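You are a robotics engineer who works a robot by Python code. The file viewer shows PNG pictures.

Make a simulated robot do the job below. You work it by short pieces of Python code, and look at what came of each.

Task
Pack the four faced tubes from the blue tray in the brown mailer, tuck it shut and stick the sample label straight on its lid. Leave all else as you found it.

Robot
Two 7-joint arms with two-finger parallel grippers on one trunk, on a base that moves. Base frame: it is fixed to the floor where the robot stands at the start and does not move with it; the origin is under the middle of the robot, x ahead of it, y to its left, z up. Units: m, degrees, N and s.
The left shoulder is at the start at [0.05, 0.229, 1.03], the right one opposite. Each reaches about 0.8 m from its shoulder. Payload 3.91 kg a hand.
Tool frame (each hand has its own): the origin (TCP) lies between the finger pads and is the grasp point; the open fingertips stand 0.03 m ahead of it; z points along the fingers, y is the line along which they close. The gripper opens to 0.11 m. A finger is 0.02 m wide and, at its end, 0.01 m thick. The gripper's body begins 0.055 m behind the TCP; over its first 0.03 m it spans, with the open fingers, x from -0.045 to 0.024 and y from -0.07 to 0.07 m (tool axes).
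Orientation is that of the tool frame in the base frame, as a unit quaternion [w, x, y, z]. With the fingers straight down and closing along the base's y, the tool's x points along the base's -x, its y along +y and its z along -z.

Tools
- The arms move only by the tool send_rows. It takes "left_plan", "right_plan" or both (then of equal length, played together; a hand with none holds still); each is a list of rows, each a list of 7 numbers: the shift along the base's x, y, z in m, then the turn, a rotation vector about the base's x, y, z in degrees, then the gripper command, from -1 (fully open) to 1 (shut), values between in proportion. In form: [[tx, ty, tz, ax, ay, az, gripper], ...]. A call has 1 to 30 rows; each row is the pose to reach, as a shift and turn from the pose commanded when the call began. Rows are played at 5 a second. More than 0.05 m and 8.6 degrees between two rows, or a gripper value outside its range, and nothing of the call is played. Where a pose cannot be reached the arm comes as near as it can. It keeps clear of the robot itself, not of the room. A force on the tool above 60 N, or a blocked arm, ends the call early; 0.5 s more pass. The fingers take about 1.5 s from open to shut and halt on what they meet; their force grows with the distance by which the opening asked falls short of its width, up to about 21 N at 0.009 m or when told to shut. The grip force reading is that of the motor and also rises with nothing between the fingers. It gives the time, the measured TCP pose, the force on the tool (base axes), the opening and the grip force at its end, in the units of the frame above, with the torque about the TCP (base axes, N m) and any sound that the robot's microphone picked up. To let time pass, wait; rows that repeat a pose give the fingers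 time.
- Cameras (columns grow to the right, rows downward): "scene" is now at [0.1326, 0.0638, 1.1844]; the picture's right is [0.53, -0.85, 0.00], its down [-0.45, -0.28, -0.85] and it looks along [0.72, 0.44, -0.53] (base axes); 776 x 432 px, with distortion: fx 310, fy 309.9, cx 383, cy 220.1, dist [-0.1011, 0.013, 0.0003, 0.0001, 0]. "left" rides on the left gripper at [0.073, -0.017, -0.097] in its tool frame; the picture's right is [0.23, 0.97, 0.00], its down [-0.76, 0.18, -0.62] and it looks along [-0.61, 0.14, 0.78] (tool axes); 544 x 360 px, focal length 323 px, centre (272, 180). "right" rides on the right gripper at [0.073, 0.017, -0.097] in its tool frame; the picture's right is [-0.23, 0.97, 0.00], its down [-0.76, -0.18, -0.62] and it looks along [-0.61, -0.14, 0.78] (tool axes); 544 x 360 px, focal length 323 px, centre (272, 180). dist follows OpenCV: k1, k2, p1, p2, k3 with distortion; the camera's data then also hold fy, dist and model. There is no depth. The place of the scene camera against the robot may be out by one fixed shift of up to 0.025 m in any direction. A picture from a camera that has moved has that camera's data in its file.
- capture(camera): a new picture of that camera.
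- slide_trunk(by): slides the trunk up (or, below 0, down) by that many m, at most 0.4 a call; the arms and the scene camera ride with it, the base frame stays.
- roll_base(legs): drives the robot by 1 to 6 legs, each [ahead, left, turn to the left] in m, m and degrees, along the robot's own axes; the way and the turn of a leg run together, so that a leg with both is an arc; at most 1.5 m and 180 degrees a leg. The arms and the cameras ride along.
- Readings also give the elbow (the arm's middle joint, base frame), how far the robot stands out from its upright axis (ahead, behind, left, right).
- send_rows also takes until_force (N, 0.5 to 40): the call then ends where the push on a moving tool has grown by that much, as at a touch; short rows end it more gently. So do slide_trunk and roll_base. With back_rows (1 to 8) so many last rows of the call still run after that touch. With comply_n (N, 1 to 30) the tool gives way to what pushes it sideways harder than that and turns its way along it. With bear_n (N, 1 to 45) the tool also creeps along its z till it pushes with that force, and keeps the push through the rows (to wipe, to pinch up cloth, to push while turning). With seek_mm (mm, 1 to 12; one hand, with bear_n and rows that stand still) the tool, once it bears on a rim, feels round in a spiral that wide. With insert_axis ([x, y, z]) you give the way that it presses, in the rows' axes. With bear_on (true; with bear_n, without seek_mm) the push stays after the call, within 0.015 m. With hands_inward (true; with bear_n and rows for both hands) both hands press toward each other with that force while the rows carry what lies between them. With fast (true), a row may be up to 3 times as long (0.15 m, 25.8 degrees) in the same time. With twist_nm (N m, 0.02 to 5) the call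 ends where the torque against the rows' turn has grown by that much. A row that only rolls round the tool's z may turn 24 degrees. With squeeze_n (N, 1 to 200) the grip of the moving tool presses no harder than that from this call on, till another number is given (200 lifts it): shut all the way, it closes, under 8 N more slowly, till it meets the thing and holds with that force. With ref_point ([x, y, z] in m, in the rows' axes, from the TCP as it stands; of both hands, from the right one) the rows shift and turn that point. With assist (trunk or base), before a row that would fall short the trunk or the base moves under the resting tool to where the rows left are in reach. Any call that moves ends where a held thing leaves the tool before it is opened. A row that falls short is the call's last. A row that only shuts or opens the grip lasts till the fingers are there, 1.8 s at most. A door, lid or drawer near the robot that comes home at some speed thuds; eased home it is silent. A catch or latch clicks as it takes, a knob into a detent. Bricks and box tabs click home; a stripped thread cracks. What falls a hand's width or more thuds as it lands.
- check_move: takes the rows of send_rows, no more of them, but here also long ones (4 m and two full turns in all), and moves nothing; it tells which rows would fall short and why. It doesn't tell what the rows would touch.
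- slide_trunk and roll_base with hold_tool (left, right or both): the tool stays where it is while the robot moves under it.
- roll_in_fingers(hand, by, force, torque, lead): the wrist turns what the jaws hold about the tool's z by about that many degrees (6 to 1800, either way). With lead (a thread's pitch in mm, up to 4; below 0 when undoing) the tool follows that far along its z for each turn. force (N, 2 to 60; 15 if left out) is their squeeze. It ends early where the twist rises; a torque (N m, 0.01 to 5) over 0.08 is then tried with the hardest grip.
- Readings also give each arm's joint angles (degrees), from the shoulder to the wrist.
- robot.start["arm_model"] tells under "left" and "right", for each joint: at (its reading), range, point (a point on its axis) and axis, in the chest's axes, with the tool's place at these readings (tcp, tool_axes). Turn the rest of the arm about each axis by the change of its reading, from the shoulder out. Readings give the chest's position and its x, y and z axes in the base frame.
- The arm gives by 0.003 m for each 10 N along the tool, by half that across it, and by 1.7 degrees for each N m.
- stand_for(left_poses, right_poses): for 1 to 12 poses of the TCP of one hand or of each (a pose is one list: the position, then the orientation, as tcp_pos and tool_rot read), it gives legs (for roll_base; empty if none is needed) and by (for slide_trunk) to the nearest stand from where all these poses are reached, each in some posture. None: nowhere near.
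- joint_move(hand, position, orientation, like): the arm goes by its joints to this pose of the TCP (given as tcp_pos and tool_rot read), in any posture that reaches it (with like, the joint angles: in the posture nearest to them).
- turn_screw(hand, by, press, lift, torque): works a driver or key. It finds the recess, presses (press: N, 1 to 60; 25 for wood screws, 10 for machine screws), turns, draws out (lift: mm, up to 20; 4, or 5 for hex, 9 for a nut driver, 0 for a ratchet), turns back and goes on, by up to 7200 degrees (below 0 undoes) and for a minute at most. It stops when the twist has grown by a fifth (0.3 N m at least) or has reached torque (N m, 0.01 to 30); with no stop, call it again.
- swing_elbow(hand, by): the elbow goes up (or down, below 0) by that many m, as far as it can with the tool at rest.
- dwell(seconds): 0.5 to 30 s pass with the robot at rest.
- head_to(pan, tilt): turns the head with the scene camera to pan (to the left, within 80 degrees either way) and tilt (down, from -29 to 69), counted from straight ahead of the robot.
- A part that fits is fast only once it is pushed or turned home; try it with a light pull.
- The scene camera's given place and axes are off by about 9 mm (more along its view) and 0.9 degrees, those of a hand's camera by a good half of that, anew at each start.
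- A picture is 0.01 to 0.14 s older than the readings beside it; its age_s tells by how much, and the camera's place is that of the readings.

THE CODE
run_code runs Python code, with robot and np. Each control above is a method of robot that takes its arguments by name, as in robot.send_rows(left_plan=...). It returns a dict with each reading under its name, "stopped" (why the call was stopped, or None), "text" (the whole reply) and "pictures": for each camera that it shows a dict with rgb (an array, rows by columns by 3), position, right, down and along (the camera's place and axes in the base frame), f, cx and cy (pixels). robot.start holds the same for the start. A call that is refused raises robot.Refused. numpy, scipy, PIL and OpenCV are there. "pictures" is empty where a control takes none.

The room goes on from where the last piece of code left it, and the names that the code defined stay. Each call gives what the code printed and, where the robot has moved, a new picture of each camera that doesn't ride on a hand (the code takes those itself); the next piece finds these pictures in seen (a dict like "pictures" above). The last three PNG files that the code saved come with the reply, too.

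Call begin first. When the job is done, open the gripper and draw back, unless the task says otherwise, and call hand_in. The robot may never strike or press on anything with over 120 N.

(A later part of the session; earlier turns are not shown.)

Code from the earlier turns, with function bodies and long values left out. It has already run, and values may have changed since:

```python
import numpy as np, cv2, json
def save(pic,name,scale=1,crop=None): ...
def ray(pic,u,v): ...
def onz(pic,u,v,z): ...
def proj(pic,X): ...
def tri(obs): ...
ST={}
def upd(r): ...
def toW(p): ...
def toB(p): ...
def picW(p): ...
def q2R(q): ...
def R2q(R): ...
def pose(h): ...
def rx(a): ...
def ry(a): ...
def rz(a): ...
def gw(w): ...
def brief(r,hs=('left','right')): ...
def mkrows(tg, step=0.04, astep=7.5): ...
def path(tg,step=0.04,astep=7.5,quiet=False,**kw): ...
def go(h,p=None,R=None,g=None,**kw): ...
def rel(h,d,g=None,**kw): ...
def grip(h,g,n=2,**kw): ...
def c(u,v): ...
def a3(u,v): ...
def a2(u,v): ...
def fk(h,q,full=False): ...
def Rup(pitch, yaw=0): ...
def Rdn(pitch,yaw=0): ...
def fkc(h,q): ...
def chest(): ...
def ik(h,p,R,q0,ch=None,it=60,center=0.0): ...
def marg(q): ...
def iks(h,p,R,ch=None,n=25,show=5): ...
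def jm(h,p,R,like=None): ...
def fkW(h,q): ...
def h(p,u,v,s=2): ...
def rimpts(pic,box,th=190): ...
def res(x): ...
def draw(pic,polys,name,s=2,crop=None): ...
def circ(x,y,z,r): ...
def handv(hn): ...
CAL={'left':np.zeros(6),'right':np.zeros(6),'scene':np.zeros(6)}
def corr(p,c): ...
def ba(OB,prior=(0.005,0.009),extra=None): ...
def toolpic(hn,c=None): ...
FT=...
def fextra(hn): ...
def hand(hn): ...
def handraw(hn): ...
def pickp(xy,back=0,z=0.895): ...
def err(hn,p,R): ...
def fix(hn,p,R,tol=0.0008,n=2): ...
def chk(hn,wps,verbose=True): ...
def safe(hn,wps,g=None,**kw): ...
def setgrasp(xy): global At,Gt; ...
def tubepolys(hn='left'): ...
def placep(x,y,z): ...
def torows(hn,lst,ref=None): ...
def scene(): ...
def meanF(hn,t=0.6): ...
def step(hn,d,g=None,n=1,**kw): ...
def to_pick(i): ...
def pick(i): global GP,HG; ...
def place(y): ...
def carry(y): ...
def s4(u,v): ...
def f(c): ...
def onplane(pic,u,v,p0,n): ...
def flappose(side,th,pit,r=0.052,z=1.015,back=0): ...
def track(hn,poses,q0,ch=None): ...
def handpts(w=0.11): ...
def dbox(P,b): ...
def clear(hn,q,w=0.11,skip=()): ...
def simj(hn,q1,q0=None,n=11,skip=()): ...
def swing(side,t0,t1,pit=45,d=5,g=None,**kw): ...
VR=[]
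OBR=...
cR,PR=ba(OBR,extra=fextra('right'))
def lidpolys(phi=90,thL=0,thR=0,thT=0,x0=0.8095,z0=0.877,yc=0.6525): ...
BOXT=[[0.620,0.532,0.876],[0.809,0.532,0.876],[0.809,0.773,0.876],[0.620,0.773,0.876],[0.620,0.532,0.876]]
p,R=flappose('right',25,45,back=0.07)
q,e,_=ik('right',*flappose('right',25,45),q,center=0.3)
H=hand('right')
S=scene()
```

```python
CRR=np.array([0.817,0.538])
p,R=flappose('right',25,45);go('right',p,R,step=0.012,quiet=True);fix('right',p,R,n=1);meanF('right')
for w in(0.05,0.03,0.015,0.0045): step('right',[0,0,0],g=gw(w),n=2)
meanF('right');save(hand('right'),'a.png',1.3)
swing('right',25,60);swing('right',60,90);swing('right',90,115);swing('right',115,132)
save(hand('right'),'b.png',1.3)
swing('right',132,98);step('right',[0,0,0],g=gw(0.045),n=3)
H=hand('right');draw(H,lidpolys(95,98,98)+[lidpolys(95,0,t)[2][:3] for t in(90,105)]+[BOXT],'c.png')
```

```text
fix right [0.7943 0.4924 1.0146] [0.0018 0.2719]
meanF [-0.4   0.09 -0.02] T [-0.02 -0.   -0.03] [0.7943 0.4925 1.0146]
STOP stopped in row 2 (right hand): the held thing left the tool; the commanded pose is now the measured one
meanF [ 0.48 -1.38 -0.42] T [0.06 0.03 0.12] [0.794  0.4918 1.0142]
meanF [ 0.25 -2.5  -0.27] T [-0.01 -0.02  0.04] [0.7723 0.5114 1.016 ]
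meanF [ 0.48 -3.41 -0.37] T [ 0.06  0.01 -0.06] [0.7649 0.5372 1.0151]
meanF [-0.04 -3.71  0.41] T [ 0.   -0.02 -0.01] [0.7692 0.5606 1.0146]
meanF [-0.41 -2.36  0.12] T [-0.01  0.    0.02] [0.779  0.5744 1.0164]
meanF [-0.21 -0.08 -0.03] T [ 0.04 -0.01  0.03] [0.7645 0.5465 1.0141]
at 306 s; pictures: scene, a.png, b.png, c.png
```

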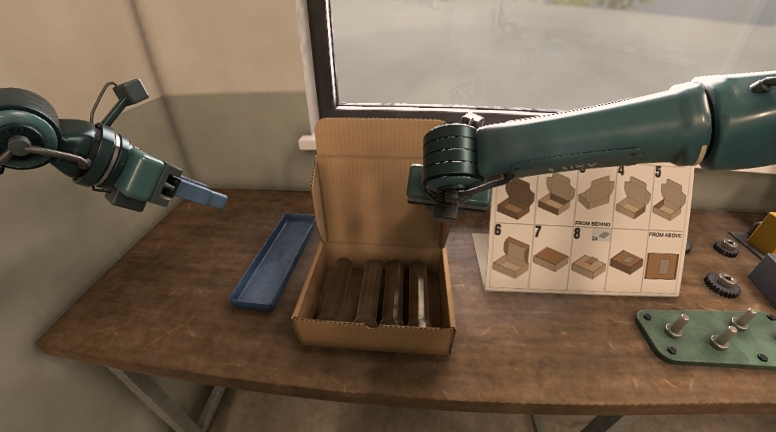

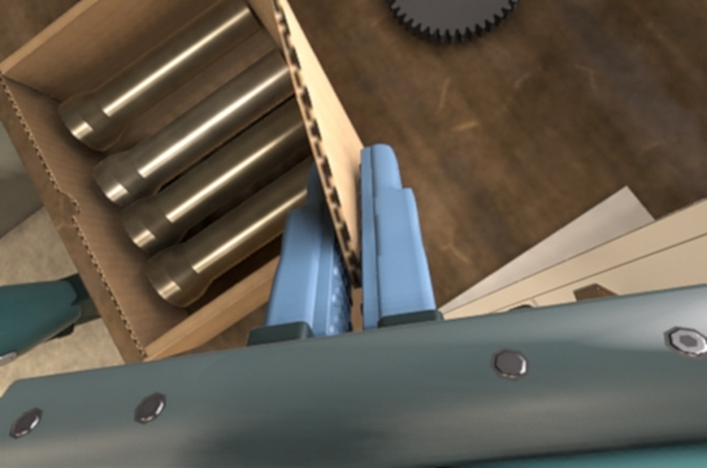

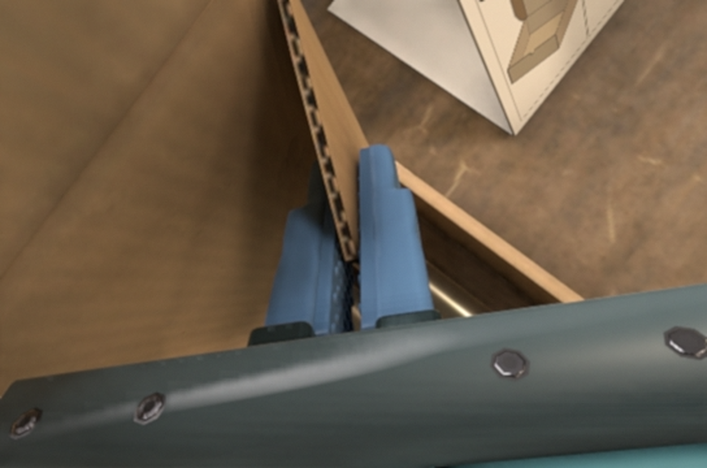

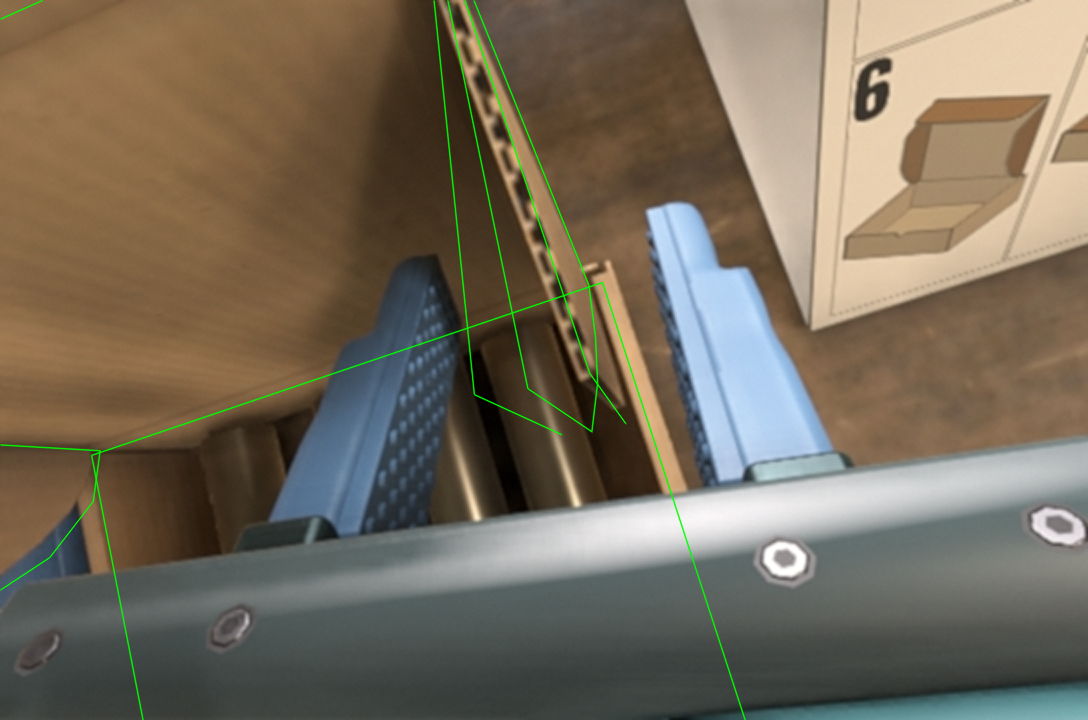

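```python
CRR=np.array([0.821,0.5405])
swing('right',98,91);step('right',[0,0,0],g=gw(0.0045),n=3)
swing('right',91,120);swing('right',120,135)
swing('right',135,98);step('right',[0,0,0],g=gw(0.045),n=3)
H=hand('right');draw(H,lidpolys(95,98,98,yc=0.6545)+[lidpolys(95,0,t,yc=0.6545)[2][:3] for t in(90,105)]+[BOXT],'a.png')
p,R=flappose('right',98,45,back=0.08);safe('right',[(p,R)],step=0.02)
H=hand('right');draw(H,lidpolys(95,98,98,yc=0.6545)+[BOXT],'b.png')
```

```text
meanF [ 0.37  0.2  -0.05] T [ 0.03  0.02 -0.01] [0.7695 0.5403 1.015 ]
meanF [ 0.01 -2.84  0.28] T [-0.05 -0.02 -0.05] [0.7752 0.5669 1.0148]
meanF [-0.82 -2.14  0.19] T [-0.01  0.01  0.03] [0.7844 0.5778 1.0155]
meanF [-0.01 -0.84 -0.04] T [-0.01 -0.01 -0.01] [0.7698 0.5471 1.015 ]
t=317.6 stopped=None
 right: pW=[0.7136 0.5554 1.0725] z=[ 0.697 -0.099 -0.71 ] y=[-0.14  -0.99   0.001] F=[0.1 0.2 0.3] T=[ 0.01 -0.03  0.  ] w=0.0456 g=0.2
     j=[124.8, 21.7, -112.8, 108.8, -107.9, 74.3, 97.9] el=[0.494 0.298 1.284]
 right joints allow a turn about the tool's z of: [80.0, -270.0]
 chestW=[0.198 0.623 1.122] head=0.0
at 318 s; pictures: scene, a.png, b.png
```

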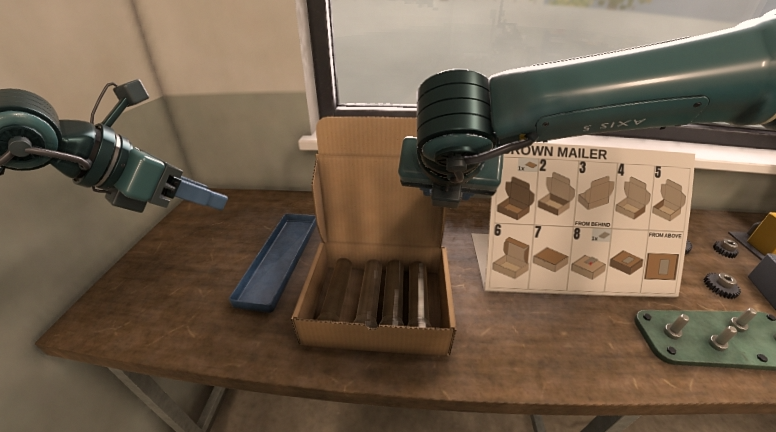

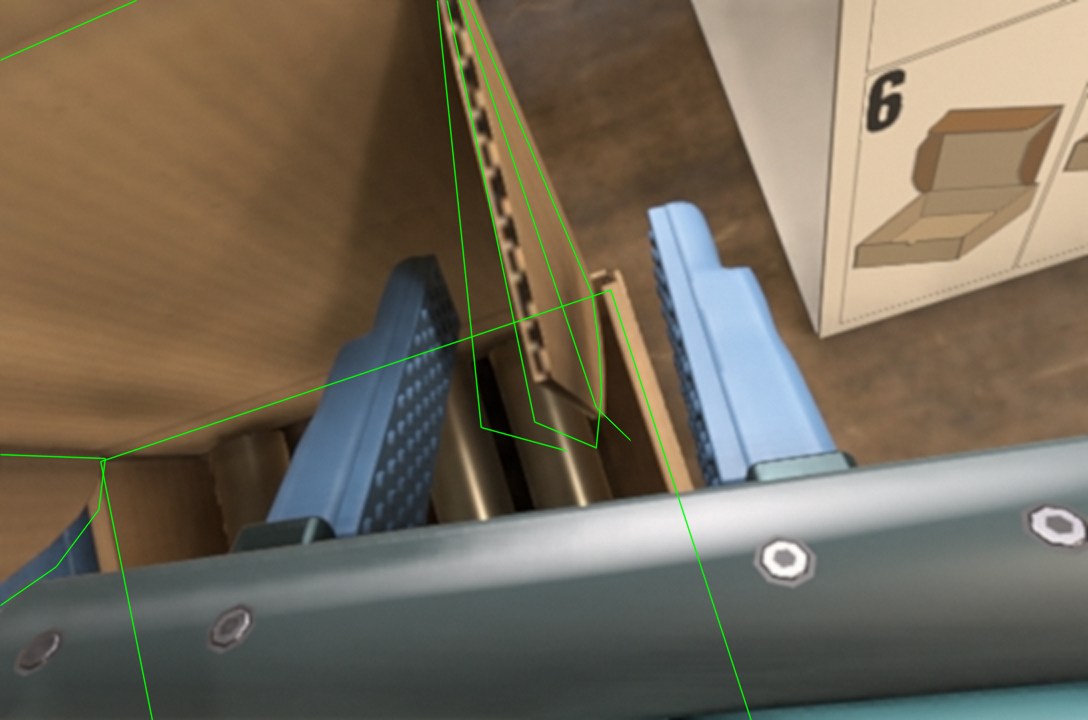

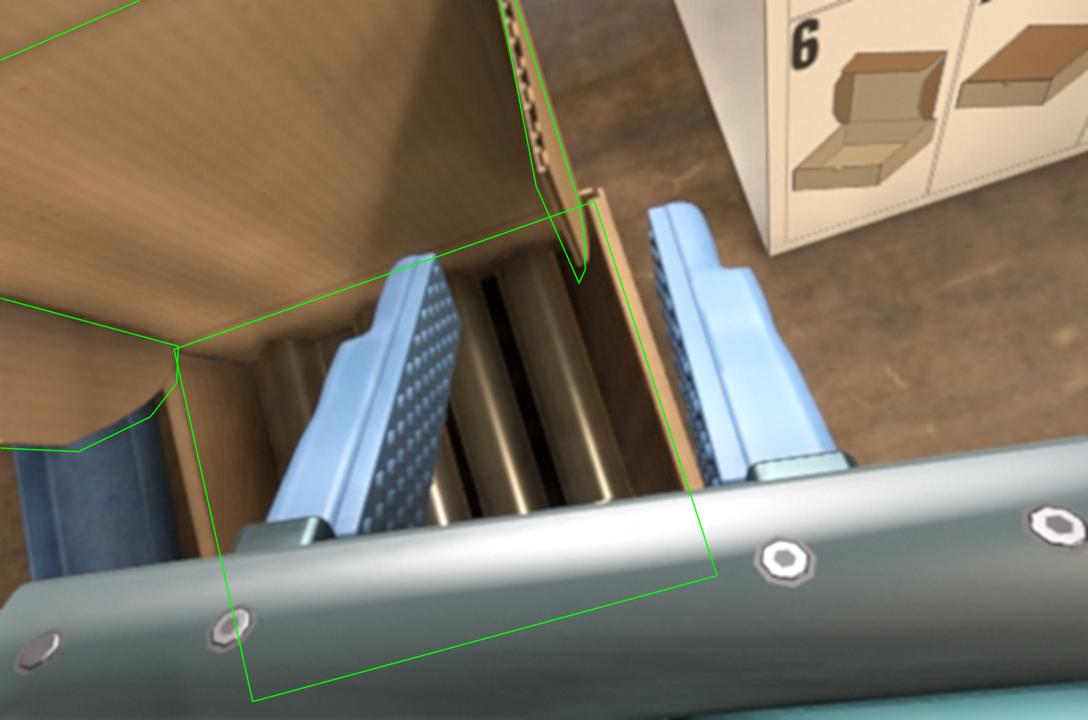

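```python
X0,Z0,YC=0.811,0.877,0.6545
def dvec(a): a=np.radians(a);return np.array([-np.cos(a),0,np.sin(a)])
YY=np.array([0,1.,0])
def crease(phi,y): return np.array([X0,y,Z0])+0.187*dvec(phi)
def tuckpose(phi,th,beta=35,cam=1,y=0.67,r=0.052,back=0,s=1):
    d=dvec(phi-th);b=np.radians(beta);z=-d*np.cos(b)+s*YY*np.sin(b);x=cam*(d*np.sin(b)+s*YY*np.cos(b))
    return crease(phi,y)+r*d-back*z,np.stack([x,np.cross(z,x),z],1)
for beta in(35,50):
  for cam in(1,-1):
    print(beta,cam);s=iks('right',*tuckpose(97,30,beta,cam,back=0.06),show=3)
    if s: track('right',[tuckpose(97-7*(t-30)/70,t,beta,cam) for t in range(30,106,25)],s[0][0])
```

```text
35 1
    [106.  18. -82.  66. -74.  67. -47.] marg 41 el [0.54 0.32 1.21]
    [ 84.   5. -37.  66.  66. -93. 131.] marg 22 el [0.56 0.38 1.1 ]
    [  76.  -19.    3.   66.   22. -111.  112.] marg 4 el [0.54 0.49 1.07]
   [101.  12. -84.  60. -76.  63. -49.] m 35 e 0.0 el [0.55 0.35 1.19]
   [ 103.   23.  -94.   91. -113.   40.  -23.] m 46 e 0.0 el [0.53 0.29 1.19]
   [  76.   26.  -77.  105. -164.   46.  -18.] m 0 e 0.0102 el [0.53 0.28 1.06]
   [  25.   -5.  -28.  102. -162.   23. -107.] m 2 e 0.0 el [0.39 0.43 0.85]
35 -1
    [107.  18. -85.  66. 109. -65. -48.] marg 41 el [0.53 0.32 1.21]
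    [110.  18. -91.  66. -66.  62. 131.] marg 41 el [0.53 0.32 1.23]
    [ 92.  13. -56.  66.  83. -82. -46.] marg 33 el [0.55 0.34 1.14]
   [101.  12. -83.  60. 103. -63. -48.] m 35 e 0.0 el [0.55 0.35 1.18]
   [101.  23. -91.  91.  66. -42. -24.] m 46 e 0.0 el [0.54 0.29 1.18]
   [ 87.  27. -89. 105.  12. -44.  -4.] m 39 e 0.0 el [0.53 0.27 1.11]
   [ 67.  26. -83. 102. -40. -40.   5.] m 42 e 0.0 el [0.51 0.28 1.01]
50 1
    [103.  24. -85.  68. -57.  55. -61.] marg 47 el [0.53 0.29 1.19]
    [ 95.  23. -71.  68. 110. -62. 123.] marg 46 el [0.54 0.29 1.15]
    [ 81.  14. -43.  68. -94.  78. -55.] marg 37 el [0.55 0.33 1.09]
   [ 99.  16. -85.  62. -60.  52. -61.] m 39 e 0.0 el [0.55 0.32 1.17]
   [100.  27. -95.  88. -90.  24. -48.] m 50 e 0.0 el [0.53 0.27 1.17]
   [  71.   28.  -69.  101. -144.   27.  -43.] m 20 e 0.0 el [0.52 0.26 1.04]
   [  41.   17.  -45.   99. -139.   14. -100.] m 25 e 0.0 el [0.46 0.31 0.91]
50 -1
    [ 97.  23. -75.  68. -66.  60. 122.] marg 46 el [0.54 0.29 1.16]
    [ 112.   23. -103.   68.  -38.   49.  111.] marg 44 el [0.52 0.29 1.23]
    [ 82.  15. -44.  68. -93.  77. 126.] marg 38 el [0.55 0.33 1.09]
   [ 95.  16. -78.  62. -67.  56. 121.] m 39 e 0.0 el [0.55 0.33 1.15]
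   [ 94.  27. -86.  88. -95.  30. 132.] m 40 e 0.0 el [0.53 0.27 1.14]
   [  63.   25.  -60.  101. -139.   32.  125.] m 25 e 0.0 el [0.51 0.28 1.  ]
   [  41.   17.  -44.   99. -136.   15.   77.] m 28 e 0.0 el [0.46 0.32 0.9 ]
at 318 s; pictures: none, as the robot has not moved
```

```python
TB=45
p,R=tuckpose(97.5,30,TB,back=0.085)
safe('right',[([0.68,0.54,1.17],Rup(45,20)),([0.72,0.57,1.20],R),(p,R)],g=gw(0.09))
chk('right',[tuckpose(97.5,30,TB)]+[tuckpose(97.5-5*(t-30)/70,t,TB) for t in range(40,106,10)])
H=hand('right');draw(H,lidpolys(97.5,98,98,yc=YC)+[BOXT],'a.png')
S=scene();draw(S,lidpolys(97.5,98,98,yc=YC)+[BOXT],'c.png',3,(260,0,600,360))
```

```text
t=321.5 stopped=None
 right: pW=[0.7925 0.6104 1.1646] z=[ 0.268  0.711 -0.651] y=[0.924 0.002 0.383] F=[0.1 0.1 0.1] T=[ 0.02 -0.04 -0.06] w=0.0903 g=0.0
     j=[106.0, 24.5, -85.3, 68.2, -59.8, 60.6, -56.7] el=[0.528 0.281 1.202]
 right joints allow a turn about the tool's z of: [260.0, -120.0]
 chestW=[0.198 0.623 1.122] head=0.0
every row is in reach
at 321 s; pictures: scene, a.png, c.png
```

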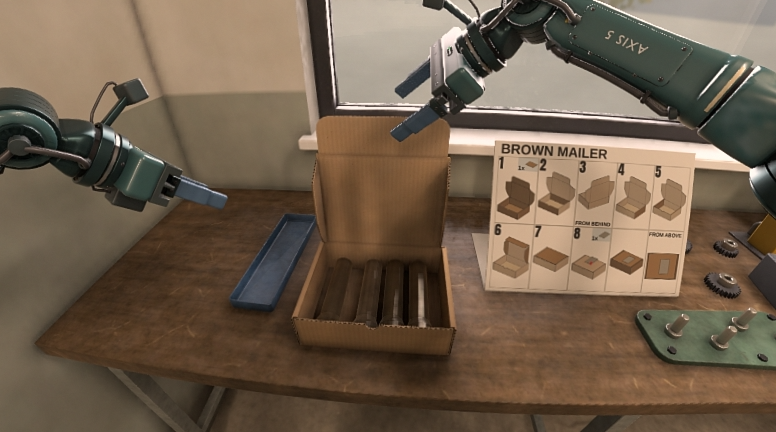

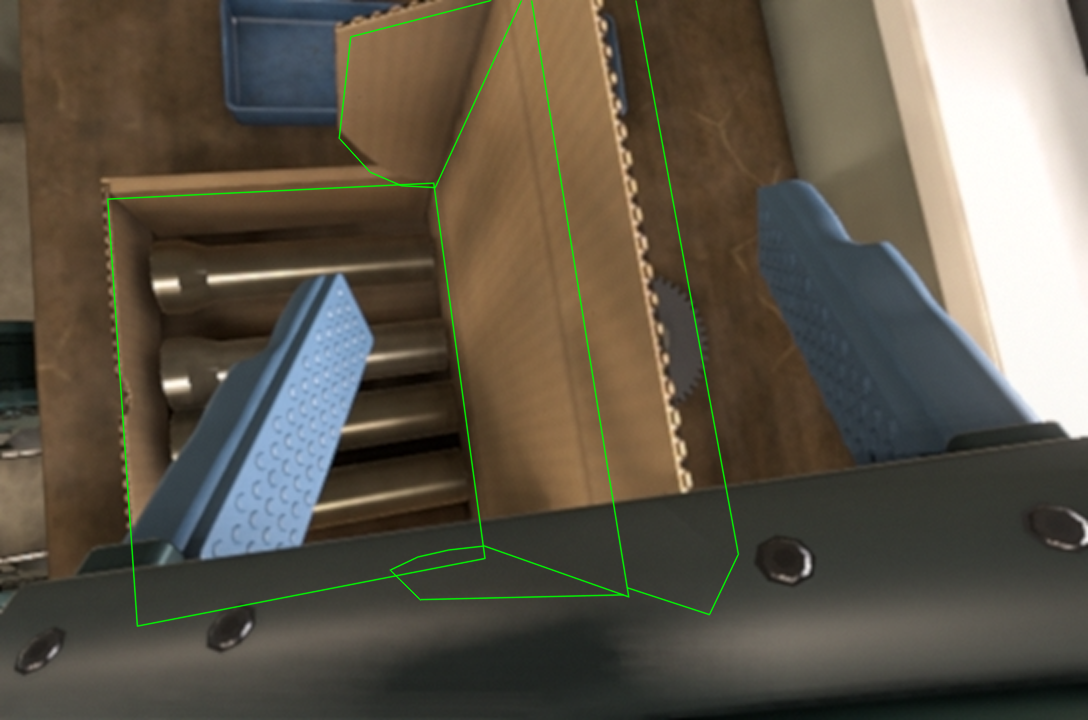

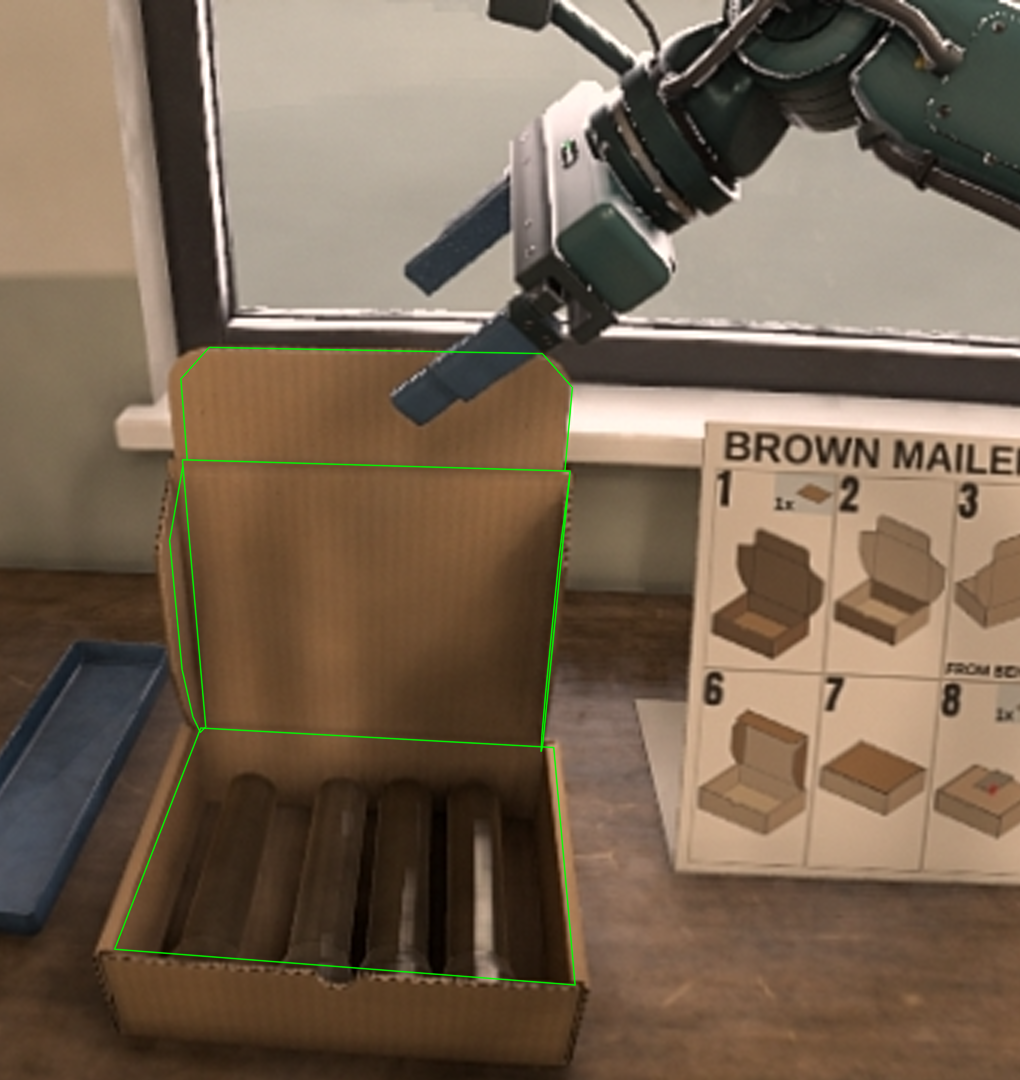

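```python
p,R=tuckpose(95,28,TB);go('right',p,R,step=0.012,quiet=True);fix('right',p,R,n=1);meanF('right')
for w in(0.05,0.03,0.015,0.0045): step('right',[0,0,0],g=gw(w),n=2)
meanF('right');save(hand('right'),'a.png',1.3)
def tswing(t0,t1,f0=95,f1=95,g=None):
    n=max(1,int(round(abs(t1-t0)/5)));wps=[tuckpose(f,t,TB) for t,f in zip(np.linspace(t0,t1,n+1)[1:],np.linspace(f0,f1,n+1)[1:])]
    safe('right',wps,g=g,quiet=True);return meanF('right')
tswing(28,50);tswing(50,75)
H=hand('right');draw(H,lidpolys(95,98,98,75,yc=YC)+[BOXT],'b.png')
```

```text
fix right [0.8057 0.6694 1.1122] [0.0018 0.1926]
meanF [-0.06  0.08  0.1 ] T [-0.01  0.    0.02] [0.8058 0.6694 1.1123]
meanF [-0.62 -0.84  6.64] T [-0.4   0.09  0.17] [0.8048 0.6693 1.1156]
t=330.0 stopped=stopped in row 1 (right hand): the held thing left the tool; the commanded pose is now the measured one
 right: pW=[0.8054 0.6693 1.1155] z=[ 0.27   0.691 -0.67 ] y=[0.923 0.011 0.384] F=[-0.3 -0.3  2.5] T=[-0.31  0.17 -0.01] w=0.0059 g=4.1
     j=[102.4, 15.7, -87.9, 63.6, -63.8, 55.4, -55.1] el=[0.544 0.329 1.188]
 right joints allow a turn about the tool's z of: [260.0, -120.0]
 stopped in row 1 (right hand): the held thing left the tool; the commanded pose is now the measured one
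 chestW=[0.199 0.624 1.122] head=0.0
  !! right off target by 0.0215 m 22.5 deg
meanF [-0.1   0.32  2.82] T [-0.29  0.13  0.02] [0.8051 0.6693 1.1155]
t=332.8 stopped=stopped in row 8 (right hand): the held thing left the tool; the commanded pose is now the measured one
 right: pW=[0.7809 0.669  1.085 ] z=[ 0.656  0.702 -0.277] y=[0.387 0.001 0.922] F=[-0.8  0.1  3.9] T=[-0.14  0.04 -0.08] w=0.005 g=1.3
     j=[94.3, 28.6, -92.4, 97.7, -140.2, 26.5, -16.4] el=[0.527 0.264 1.142]
 right joints allow a turn about the tool's z of: [270.0, -190.0]
 stopped in row 8 (right hand): the held thing left the tool; the commanded pose is now the measured one
 chestW=[0.199 0.624 1.122] head=0.0
  !! right off target by 0.0047 m 2.8 deg
meanF [-1.18  0.25  3.01] T [-0.13  0.05 -0.09] [0.7811 0.6691 1.085 ]
at 333 s; pictures: scene, a.png, b.png
```

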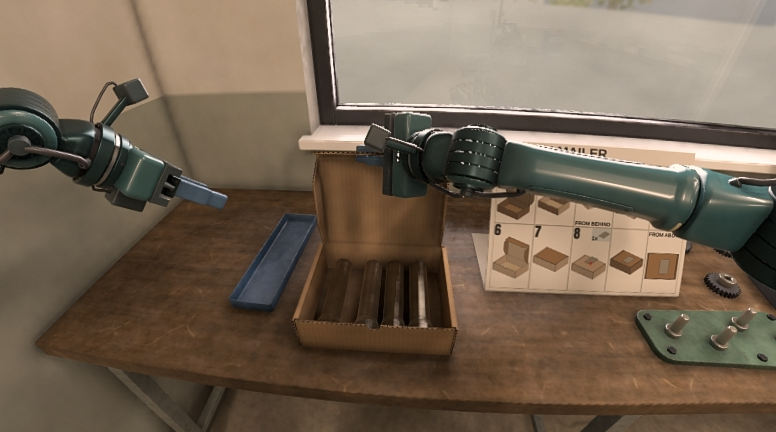

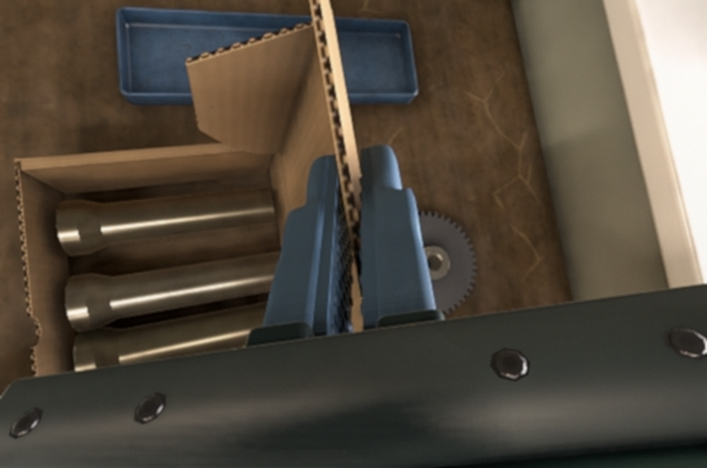

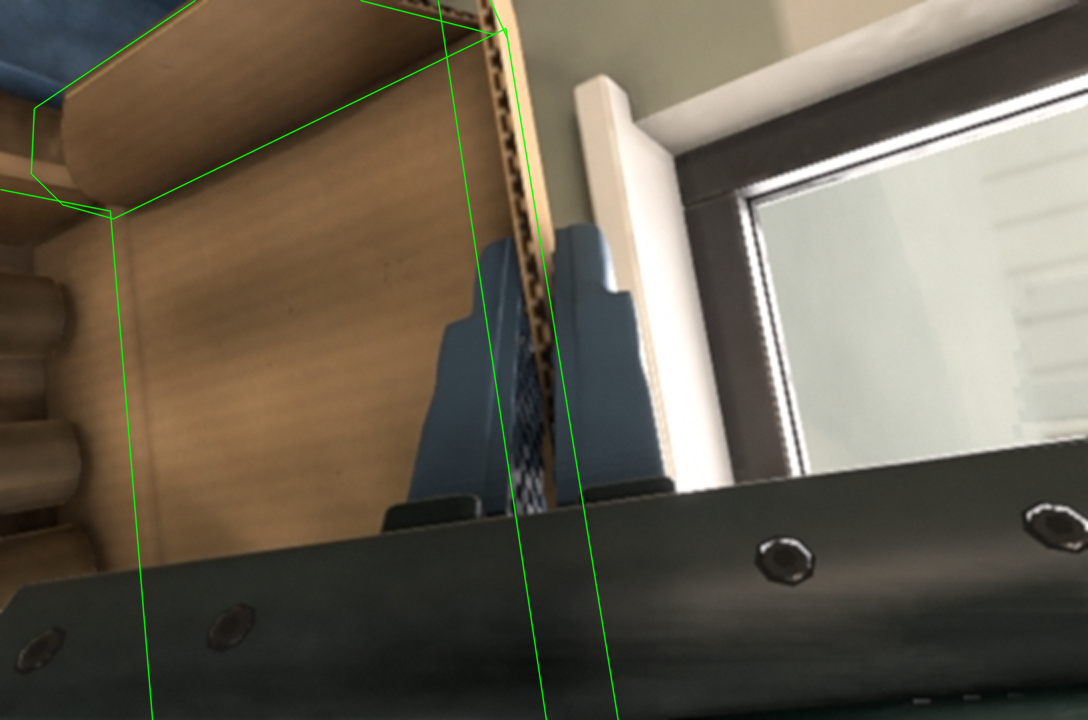

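```python
def curth(): 
    z=pose('right')[1][:,2];return 95-np.degrees(np.arctan2(-z[2],z[0]))
def tto(t1,g=None):
    for k in range(6):
        t0=curth()
        if abs(t0-t1)<1.2: break
        n=max(1,int(round(abs(t1-t0)/5)));wps=[tuckpose(95,t,TB) for t in np.linspace(t0,t1,n+1)[1:]]
        if not chk('right',wps,False): raise RuntimeError
        r=path({'right':[(p,R,g) for p,R in wps]},quiet=True)
        if r['stopped'] and 'held thing' not in r['stopped']: raise RuntimeError
    print('th',curth());return meanF('right')
tto(90);tto(104)
H=hand('right');draw(H,lidpolys(95,98,98,100,yc=YC)+[BOXT],'a.png')
tto(70,g=gw(0.012));step('right',[0,0,0],g=gw(0.05),n=3)
H=hand('right');draw(H,lidpolys(95,98,98,65,yc=YC)+[BOXT],'b.png')
```

```text
th 90.03077992120731
meanF [-0.94 -0.4   3.34] T [-0.09  0.06 -0.11] [0.7736 0.6691 1.0684]
th 104.15074125593182
meanF [-0.86 -1.04  3.36] T [-0.07 -0.01  0.02] [0.7771 0.6714 1.0554]
th 69.58282839305404
meanF [ 0.31  0.31 -0.15] T [0.02 0.   0.  ] [0.7802 0.67   1.083 ]
at 341 s; pictures: scene, a.png, b.png
```

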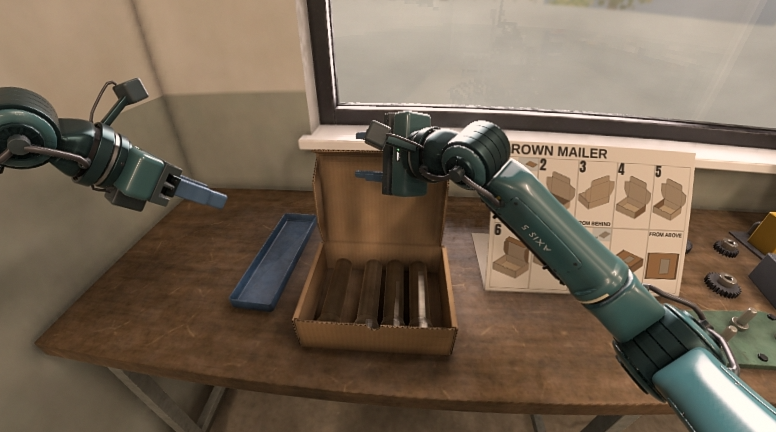

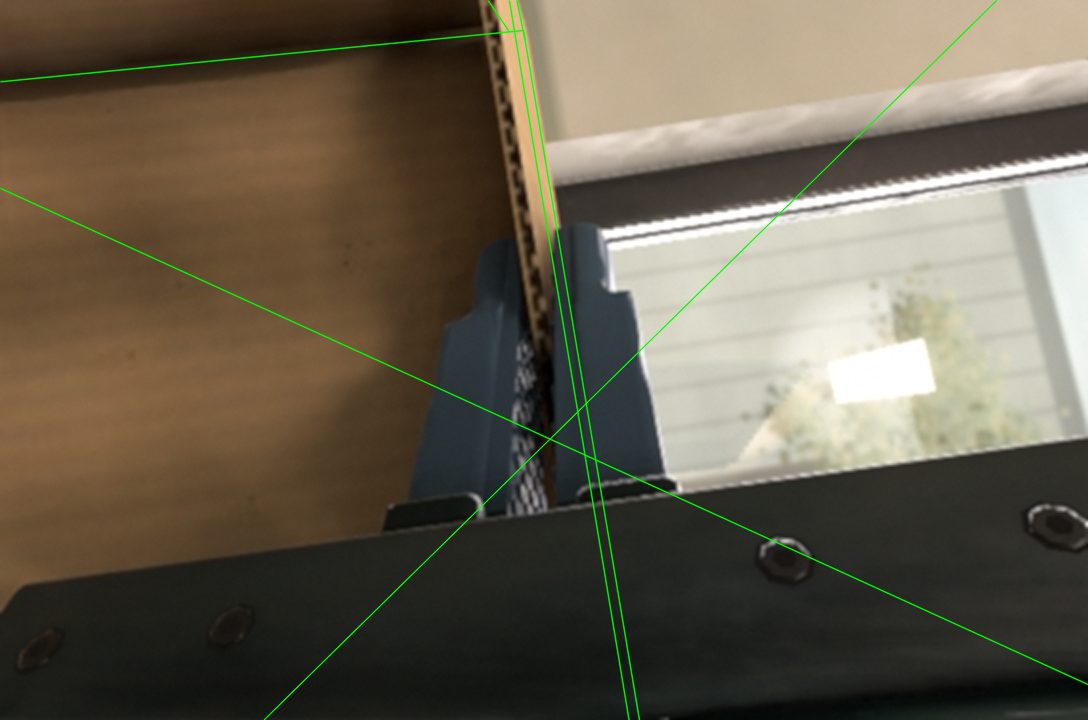

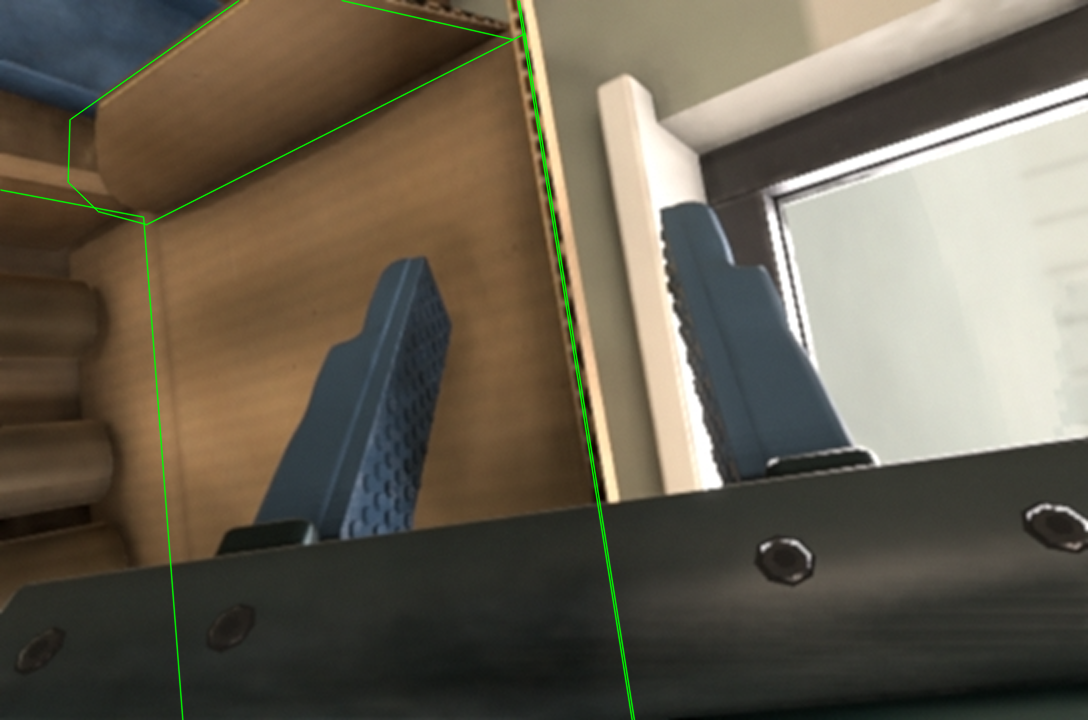

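```python
print(ST['right_joint angles'],toW(ST['right_elbow']))
p,R=tuckpose(95,68,TB,back=0.09);safe('right',[(p,R)],step=0.02)
Rr=Rup(0,25)
for pp in([0.55,0.59,0.93],[0.595,0.60,0.90]):
    print(pp);s=iks('right',pp,Rr)
FP=np.array([[x,y,z] for x in(-.01,.01) for y,z in[(-.011,.03),(.011,.03),(-.0152,.006),(.0152,.006),(-.0152,-.03),(.0152,-.03)]])
def lidpush(phi,R,rad=0.155,y=0.757,gap=0.0):
    u=dvec(phi);no=dvec(phi+90)  # outward normal
    P=FP@R.T;P=P[P[:,1]+y<YC+0.117]
    k=np.argmin(P@no+1e-4*(P[:,1]));c=P[k]
    t=np.array([X0,0,Z0])+u*rad+no*(0.0015+gap)
    return np.array([t[0]-c[0],y,t[2]-c[2]])
for f in(96,80,60,40,22,0): print(f,lidpush(f,Rup(45,-90)))
s=iks('left',lidpush(96,Rup(45,-90),gap=0.012),Rup(45,-90))
s=iks('left',lidpush(96,Rup(40,-80),gap=0.012),Rup(40,-80))
```

```text
[61.2, 16.8, -47.7, 97.1, -134.4, 51.7, -57.6] [0.5168 0.317  0.9872]
t=341.9 stopped=None
 right: pW=[0.7238 0.6044 1.1175] z=[ 0.63   0.709 -0.317] y=[ 0.454 -0.005  0.891] F=[-0.2 -0.3  0.2] T=[0.04 0.02 0.06] w=0.0498 g=0.1
     j=[60.1, 28.4, -41.6, 113.3, -127.1, 60.1, -52.4] el=[0.501 0.26  0.993]
 right joints allow a turn about the tool's z of: [200.0, -200.0]
 chestW=[0.199 0.624 1.122] head=0.0
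[0.55, 0.59, 0.93]
    [ 36.  40. -92. 138. 127.  71.  85.] marg 6 el [0.4  0.21 0.92]
    [ -38.  -17.  -22.  138. -146.   27.  -58.] marg 6 el [0.08 0.49 0.88]
    [ -0.  32. -57. 138. 128.  45.  62.] marg 6 el [0.26 0.25 0.85]
    [  23.   39.  -80.  138.  -54.  -62. -102.] marg 6 el [0.35 0.21 0.89]
    [  -3.   30.  -54.  138.  -51.  -43. -120.] marg 6 el [0.25 0.25 0.84]
[0.595, 0.6, 0.9]
    [ 17.  35. -68. 127. 126.  50.  78.] marg 17 el [0.33 0.23 0.87]
    [ 28.  37. -79. 127. -53. -58. -95.] marg 17 el [0.37 0.22 0.89]
    [   1.   27.  -52.  127.  -51.  -37. -116.] marg 17 el [0.27 0.27 0.84]
    [-26. -12. -21. 127.  29. -22. 133.] marg 11 el [0.13 0.47 0.84]
    [ -28.  -16.  -19.  127. -144.   24.  -57.] marg 7 el [0.13 0.49 0.85]
96 [0.8439 0.757  1.0027]
80 [0.8008 0.757  1.0412]
60 [0.7458 0.757  1.0403]
40 [0.7042 0.757  1.0061]
22 [0.6788 0.757  0.9647]
0 [0.645  0.757  0.9068]
    [ 86.  12. -55.  20. 101. -92.  98.] marg 18 el [0.56 0.9  1.11]
    [  93.   13. -103.   20.  -33.   85.  -86.] marg 18 el [0.56 0.9  1.14]
    [ 86.  12. -56.  20. -78.  92. -82.] marg 18 el [0.56 0.9  1.11]
    [  95.   -5.  110.   19.  114.   98. -101.] marg 17 el [0.56 0.84 1.14]
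    [ 82.   7. -17.  20.  64. -98.  97.] marg 17 el [0.56 0.88 1.1 ]
    [ 86.  24. -76.  41. -56.  74. -69.] marg 39 el [0.54 0.96 1.1 ]
    [ 76.  19. -44.  41. -85.  84. -66.] marg 31 el [0.54 0.94 1.06]
    [ 72.  12. -20.  41.  73. -92. 113.] marg 23 el [0.54 0.91 1.04]
    [ 97. -14. 111.  41. -61. -96.  76.] marg 9 el [0.55 0.8  1.15]
    [  96.  -14.  107.   41.  123.   98. -104.] marg 9 el [0.55 0.79 1.15]
at 342 s; pictures: scene
```

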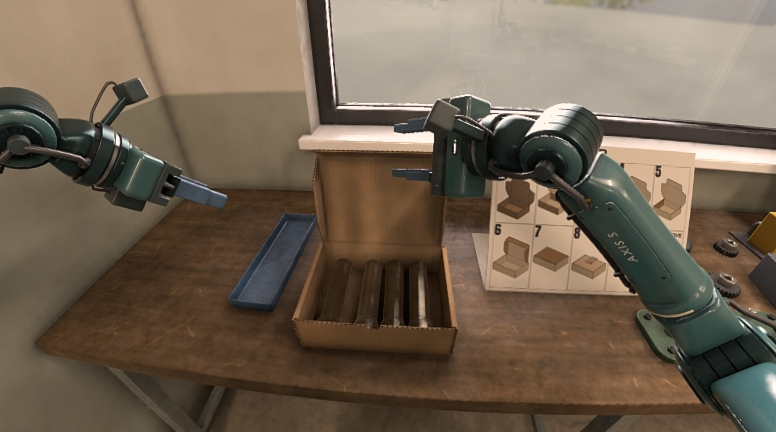

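```python
Rr=Rup(5,35)
ok=chk('right',[([0.62,0.56,1.05],Rup(25,45)),([0.55,0.63,0.93],Rr)])
RLp=Rup(35,-85)
p96=lidpush(96.5,RLp,rad=0.165,y=0.765,gap=0.014);print(p96)
wl=[([0.76,0.90,1.07],RLp),([p96[0],0.85,1.05],RLp),(p96,RLp)]+[(lidpush(f,RLp,rad=0.165,y=0.765),RLp) for f in(80,60,40,22,0)]
chk('left',wl)
```

```text
right hand would fall short: row 2 (row 2: the arm would meet the robot's body; short by 0.073 m and 11.0 degrees; another posture of the arm reaches the last pose; with assist the robot looks for a place from which the rows are in reach)
[0.8593 0.765  1.0344]
left hand would fall short: row 2 (row 2: the arm is stretched; short by 0.009 m and 0.0 degrees; another posture of the arm reaches the last pose; with assist the robot looks for a place from which the rows are in reach)
at 342 s; pictures: scene
```

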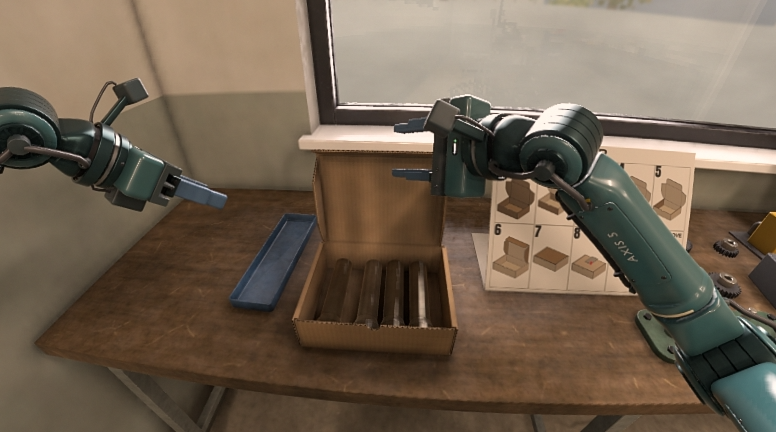

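```python
for pit,yaw,y in[(5,55,0.60),(15,50,0.60),(20,35,0.60),(10,65,0.62),(25,45,0.62),(10,45,0.57)]:
    Rr=Rup(pit,yaw);print(pit,yaw,y,end=' ')
    chk('right',[([0.62,0.56,1.05],Rup(25,55)),([0.56,y,0.94],Rr),([0.605,y,0.895],Rr)])
RLp=Rup(35,-78)
p96=lidpush(96.5,RLp,rad=0.165,y=0.772,gap=0.012);print(p96)
wl=[([0.76,0.88,1.06],RLp),([p96[0]-0.005,0.82,1.04],RLp),(p96,RLp)]+[(lidpush(f,RLp,rad=0.165,y=0.772),RLp) for f in(80,60,40,22,0)]
chk('left',wl)
print((handpts(0)@RLp.T+p96)[:,1].round(3))
```

```text
5 55 0.6 every row is in reach
15 50 0.6 every row is in reach
20 35 0.6 right hand would fall short: row 2, 3 (row 2: joint 4, 5 at its end (1 is at the shoulder); short by 0.033 m and 5.0 degrees; another posture of the arm reaches the last pose; with assist the robot looks for a place from which the rows are in reach)
10 65 0.62 every row is in reach
25 45 0.62 every row is in reach
10 45 0.57 every row is in reach
[0.8581 0.772  1.051 ]
every row is in reach
[0.754 0.756 0.778 0.78  0.802 0.804 0.742 0.745 0.766 0.769 0.79  0.793
 0.856 0.849 0.841 0.88  0.873 0.865 0.9   0.893 0.885 0.818 0.81  0.803
 0.842 0.834 0.827 0.862 0.854 0.847 0.754 0.751 0.778 0.775 0.802 0.799
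 0.742 0.74  0.766 0.764 0.79  0.788 0.826 0.834 0.841 0.85  0.858 0.865
 0.87  0.878 0.885 0.788 0.795 0.803 0.812 0.819 0.827 0.832 0.839 0.847
 0.794 0.8   0.788 0.822 0.817 0.828]
at 342 s; pictures: scene
```

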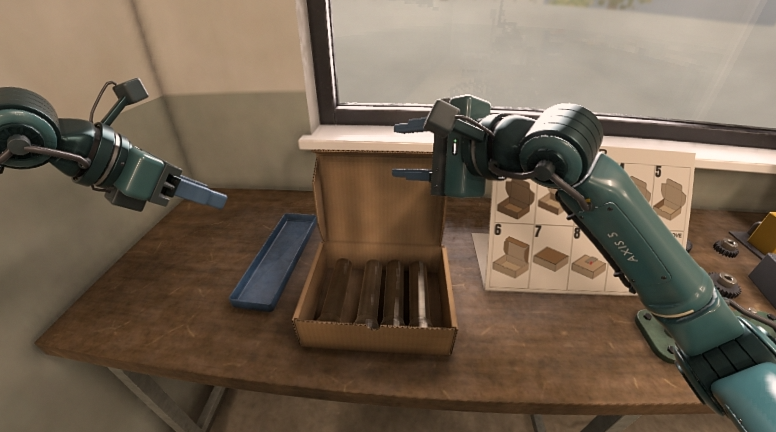

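```python
FPd=np.array([[x,s*(0.011 if z>0.007 else 0.0152),z] for x in(-.01,.01) for s in(-1,1) for z in np.r_[np.linspace(0.03,0.008,8),np.linspace(0.006,-0.04,16)]])
def lidpush(phi,R,rad=0.15,y=0.770,gap=0.0):
    u=dvec(phi);no=dvec(phi+90);P=FPd@R.T;P=P[P[:,1]+y<YC+0.117]
    c=P[np.argmin(P@no)];tip=R@[0,0,0.03]
    t=np.array([X0,0,Z0])+u*(rad-tip@u)+no*(0.0015+gap-c@no)
    return np.array([t[0],y,t[2]])
Rr=Rup(10,45)
safe('right',[([0.62,0.56,1.05],Rup(25,55)),([0.545,0.57,0.93],Rr)],g=1)
p96=lidpush(96.5,RLp,gap=0.012);print(p96)
safe('left',[([0.76,0.88,1.06],RLp),([p96[0]-0.002,0.83,1.04],RLp)],g=1)
H=hand('left');draw(H,lidpolys(96.5,98,98,65,yc=YC)+[BOXT],'a.png')
H=hand('right');draw(H,[BOXT],'b.png')
```

```text
t=345.2 stopped=None
 right: pW=[0.5473 0.57   0.9264] z=[ 0.694  0.7   -0.169] y=[ 0.71  -0.704  0.001] F=[-0.7  0.4 -0.4] T=[ 0.01 -0.01  0.03] w=0.0002 g=16.9
     j=[-13.1, 27.9, -25.5, 142.1, -154.0, 35.5, -5.3] el=[0.204 0.255 0.848]
 right joints allow a turn about the tool's z of: [80.0, -180.0]
 chestW=[0.199 0.623 1.122] head=0.0
  !! right off target by 0.0042 m 0.4 deg
[0.8606 0.77   1.0389]
t=347.8 stopped=None
 left: pW=[0.8594 0.8313 1.0412] z=[ 0.169 -0.801 -0.574] y=[-0.979 -0.206 -0.002] F=[ 0.  -0.9  0.2] T=[ 0.01 -0.    0.06] w=0.0001 g=15.2
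     j=[92.9, 30.3, -90.0, 35.5, -36.6, 77.7, -77.6] el=[0.526 0.988 1.132]
 left joints allow a turn about the tool's z of: [100.0, -260.0]
 chestW=[0.199 0.623 1.12 ] head=0.0
at 348 s; pictures: scene, a.png, b.png
```

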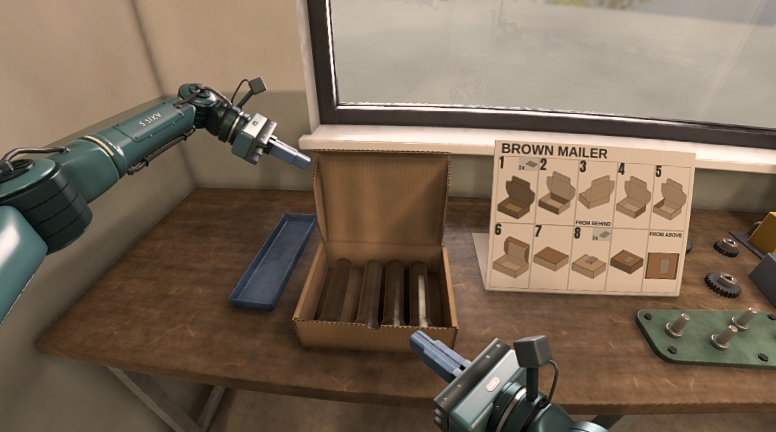

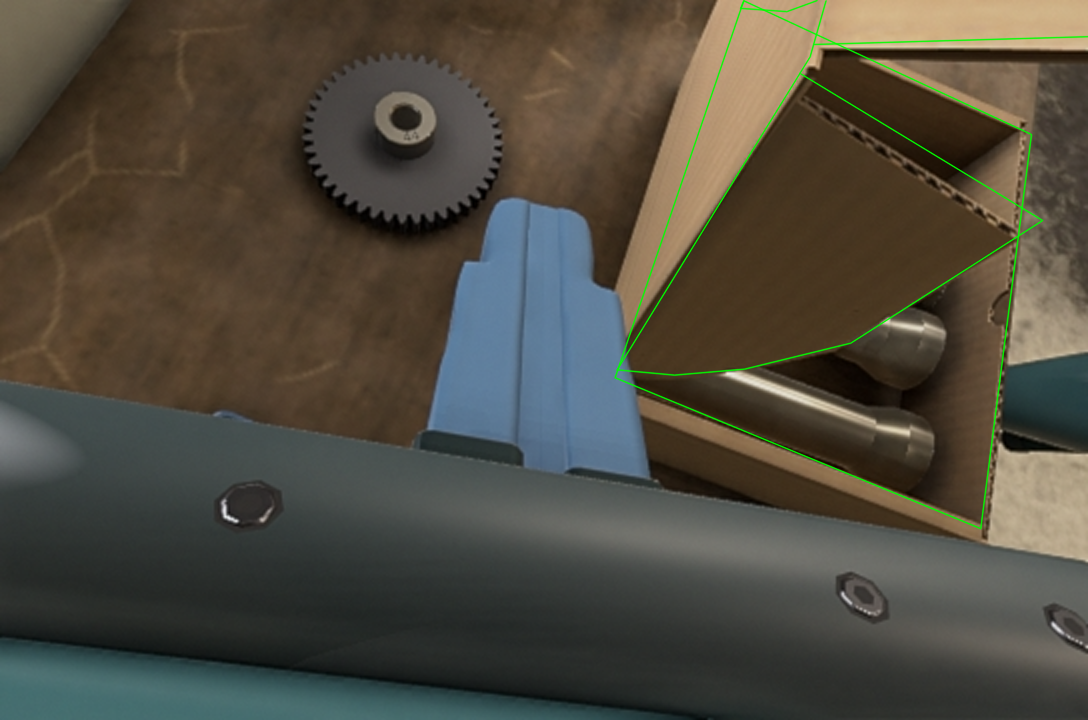

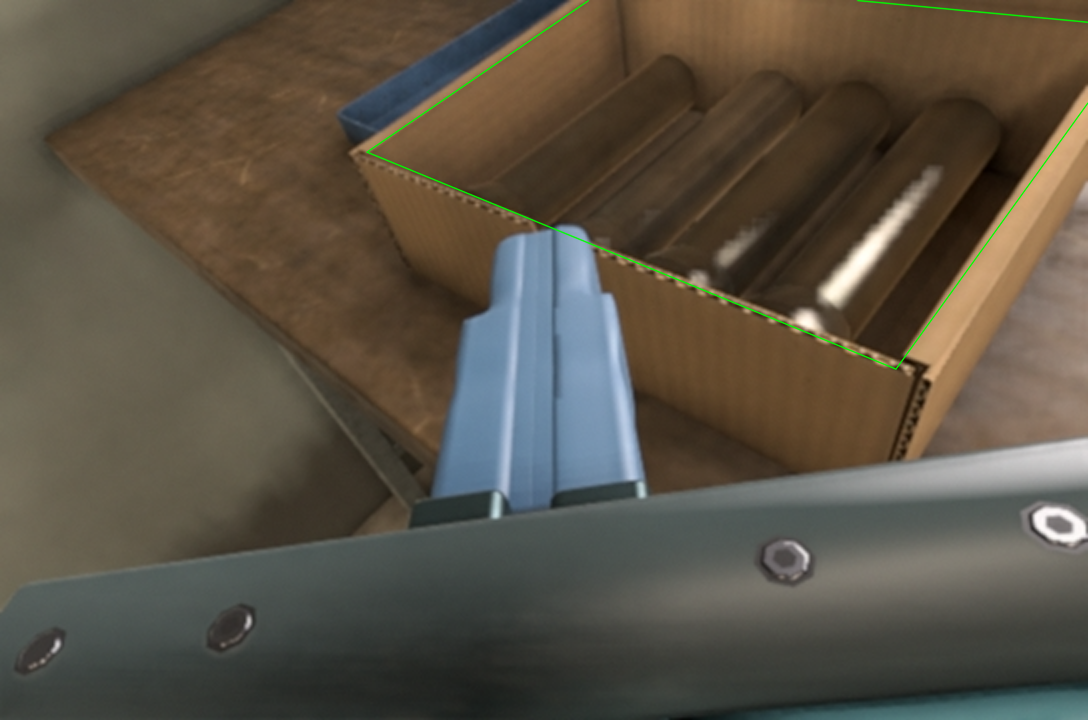

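```python
safe('left',[(p96,RLp)],step=0.015,quiet=True);meanF('left')
def lidto(f0,f1,R=None,d=4,**kw):
    R=RLp if R is None else R
    n=max(1,int(round(abs(f1-f0)/d)));safe('left',[(lidpush(f,R,**kw),R) for f in np.linspace(f0,f1,n+1)[1:]],quiet=True);return meanF('left')
lidto(100,70)
S=scene();draw(S,lidpolys(70,98,98,65,yc=YC)+[BOXT],'a.png',4,(240,100,510,380))
lidto(70,45)
S=scene();draw(S,lidpolys(45,98,98,65,yc=YC)+[BOXT],'b.png',4,(240,100,510,380))
H=hand('right');draw(H,lidpolys(45,98,98,65,yc=YC)+[BOXT],'c.png')
```

```text
meanF [-0.13  0.19  0.06] T [ 0.    0.04 -0.03] [0.8607 0.7678 1.038 ]
meanF [1.31 0.69 1.35] T [0. 0. 0.] [0.7719 0.7722 1.0419]
  !! left off target by 0.0036 m 0.4 deg
meanF [ 1.7  -0.89  0.18] T [-0.02 -0.06  0.05] [0.7094 0.7672 1.01  ]
at 355 s; pictures: scene, a.png, b.png, c.png
```

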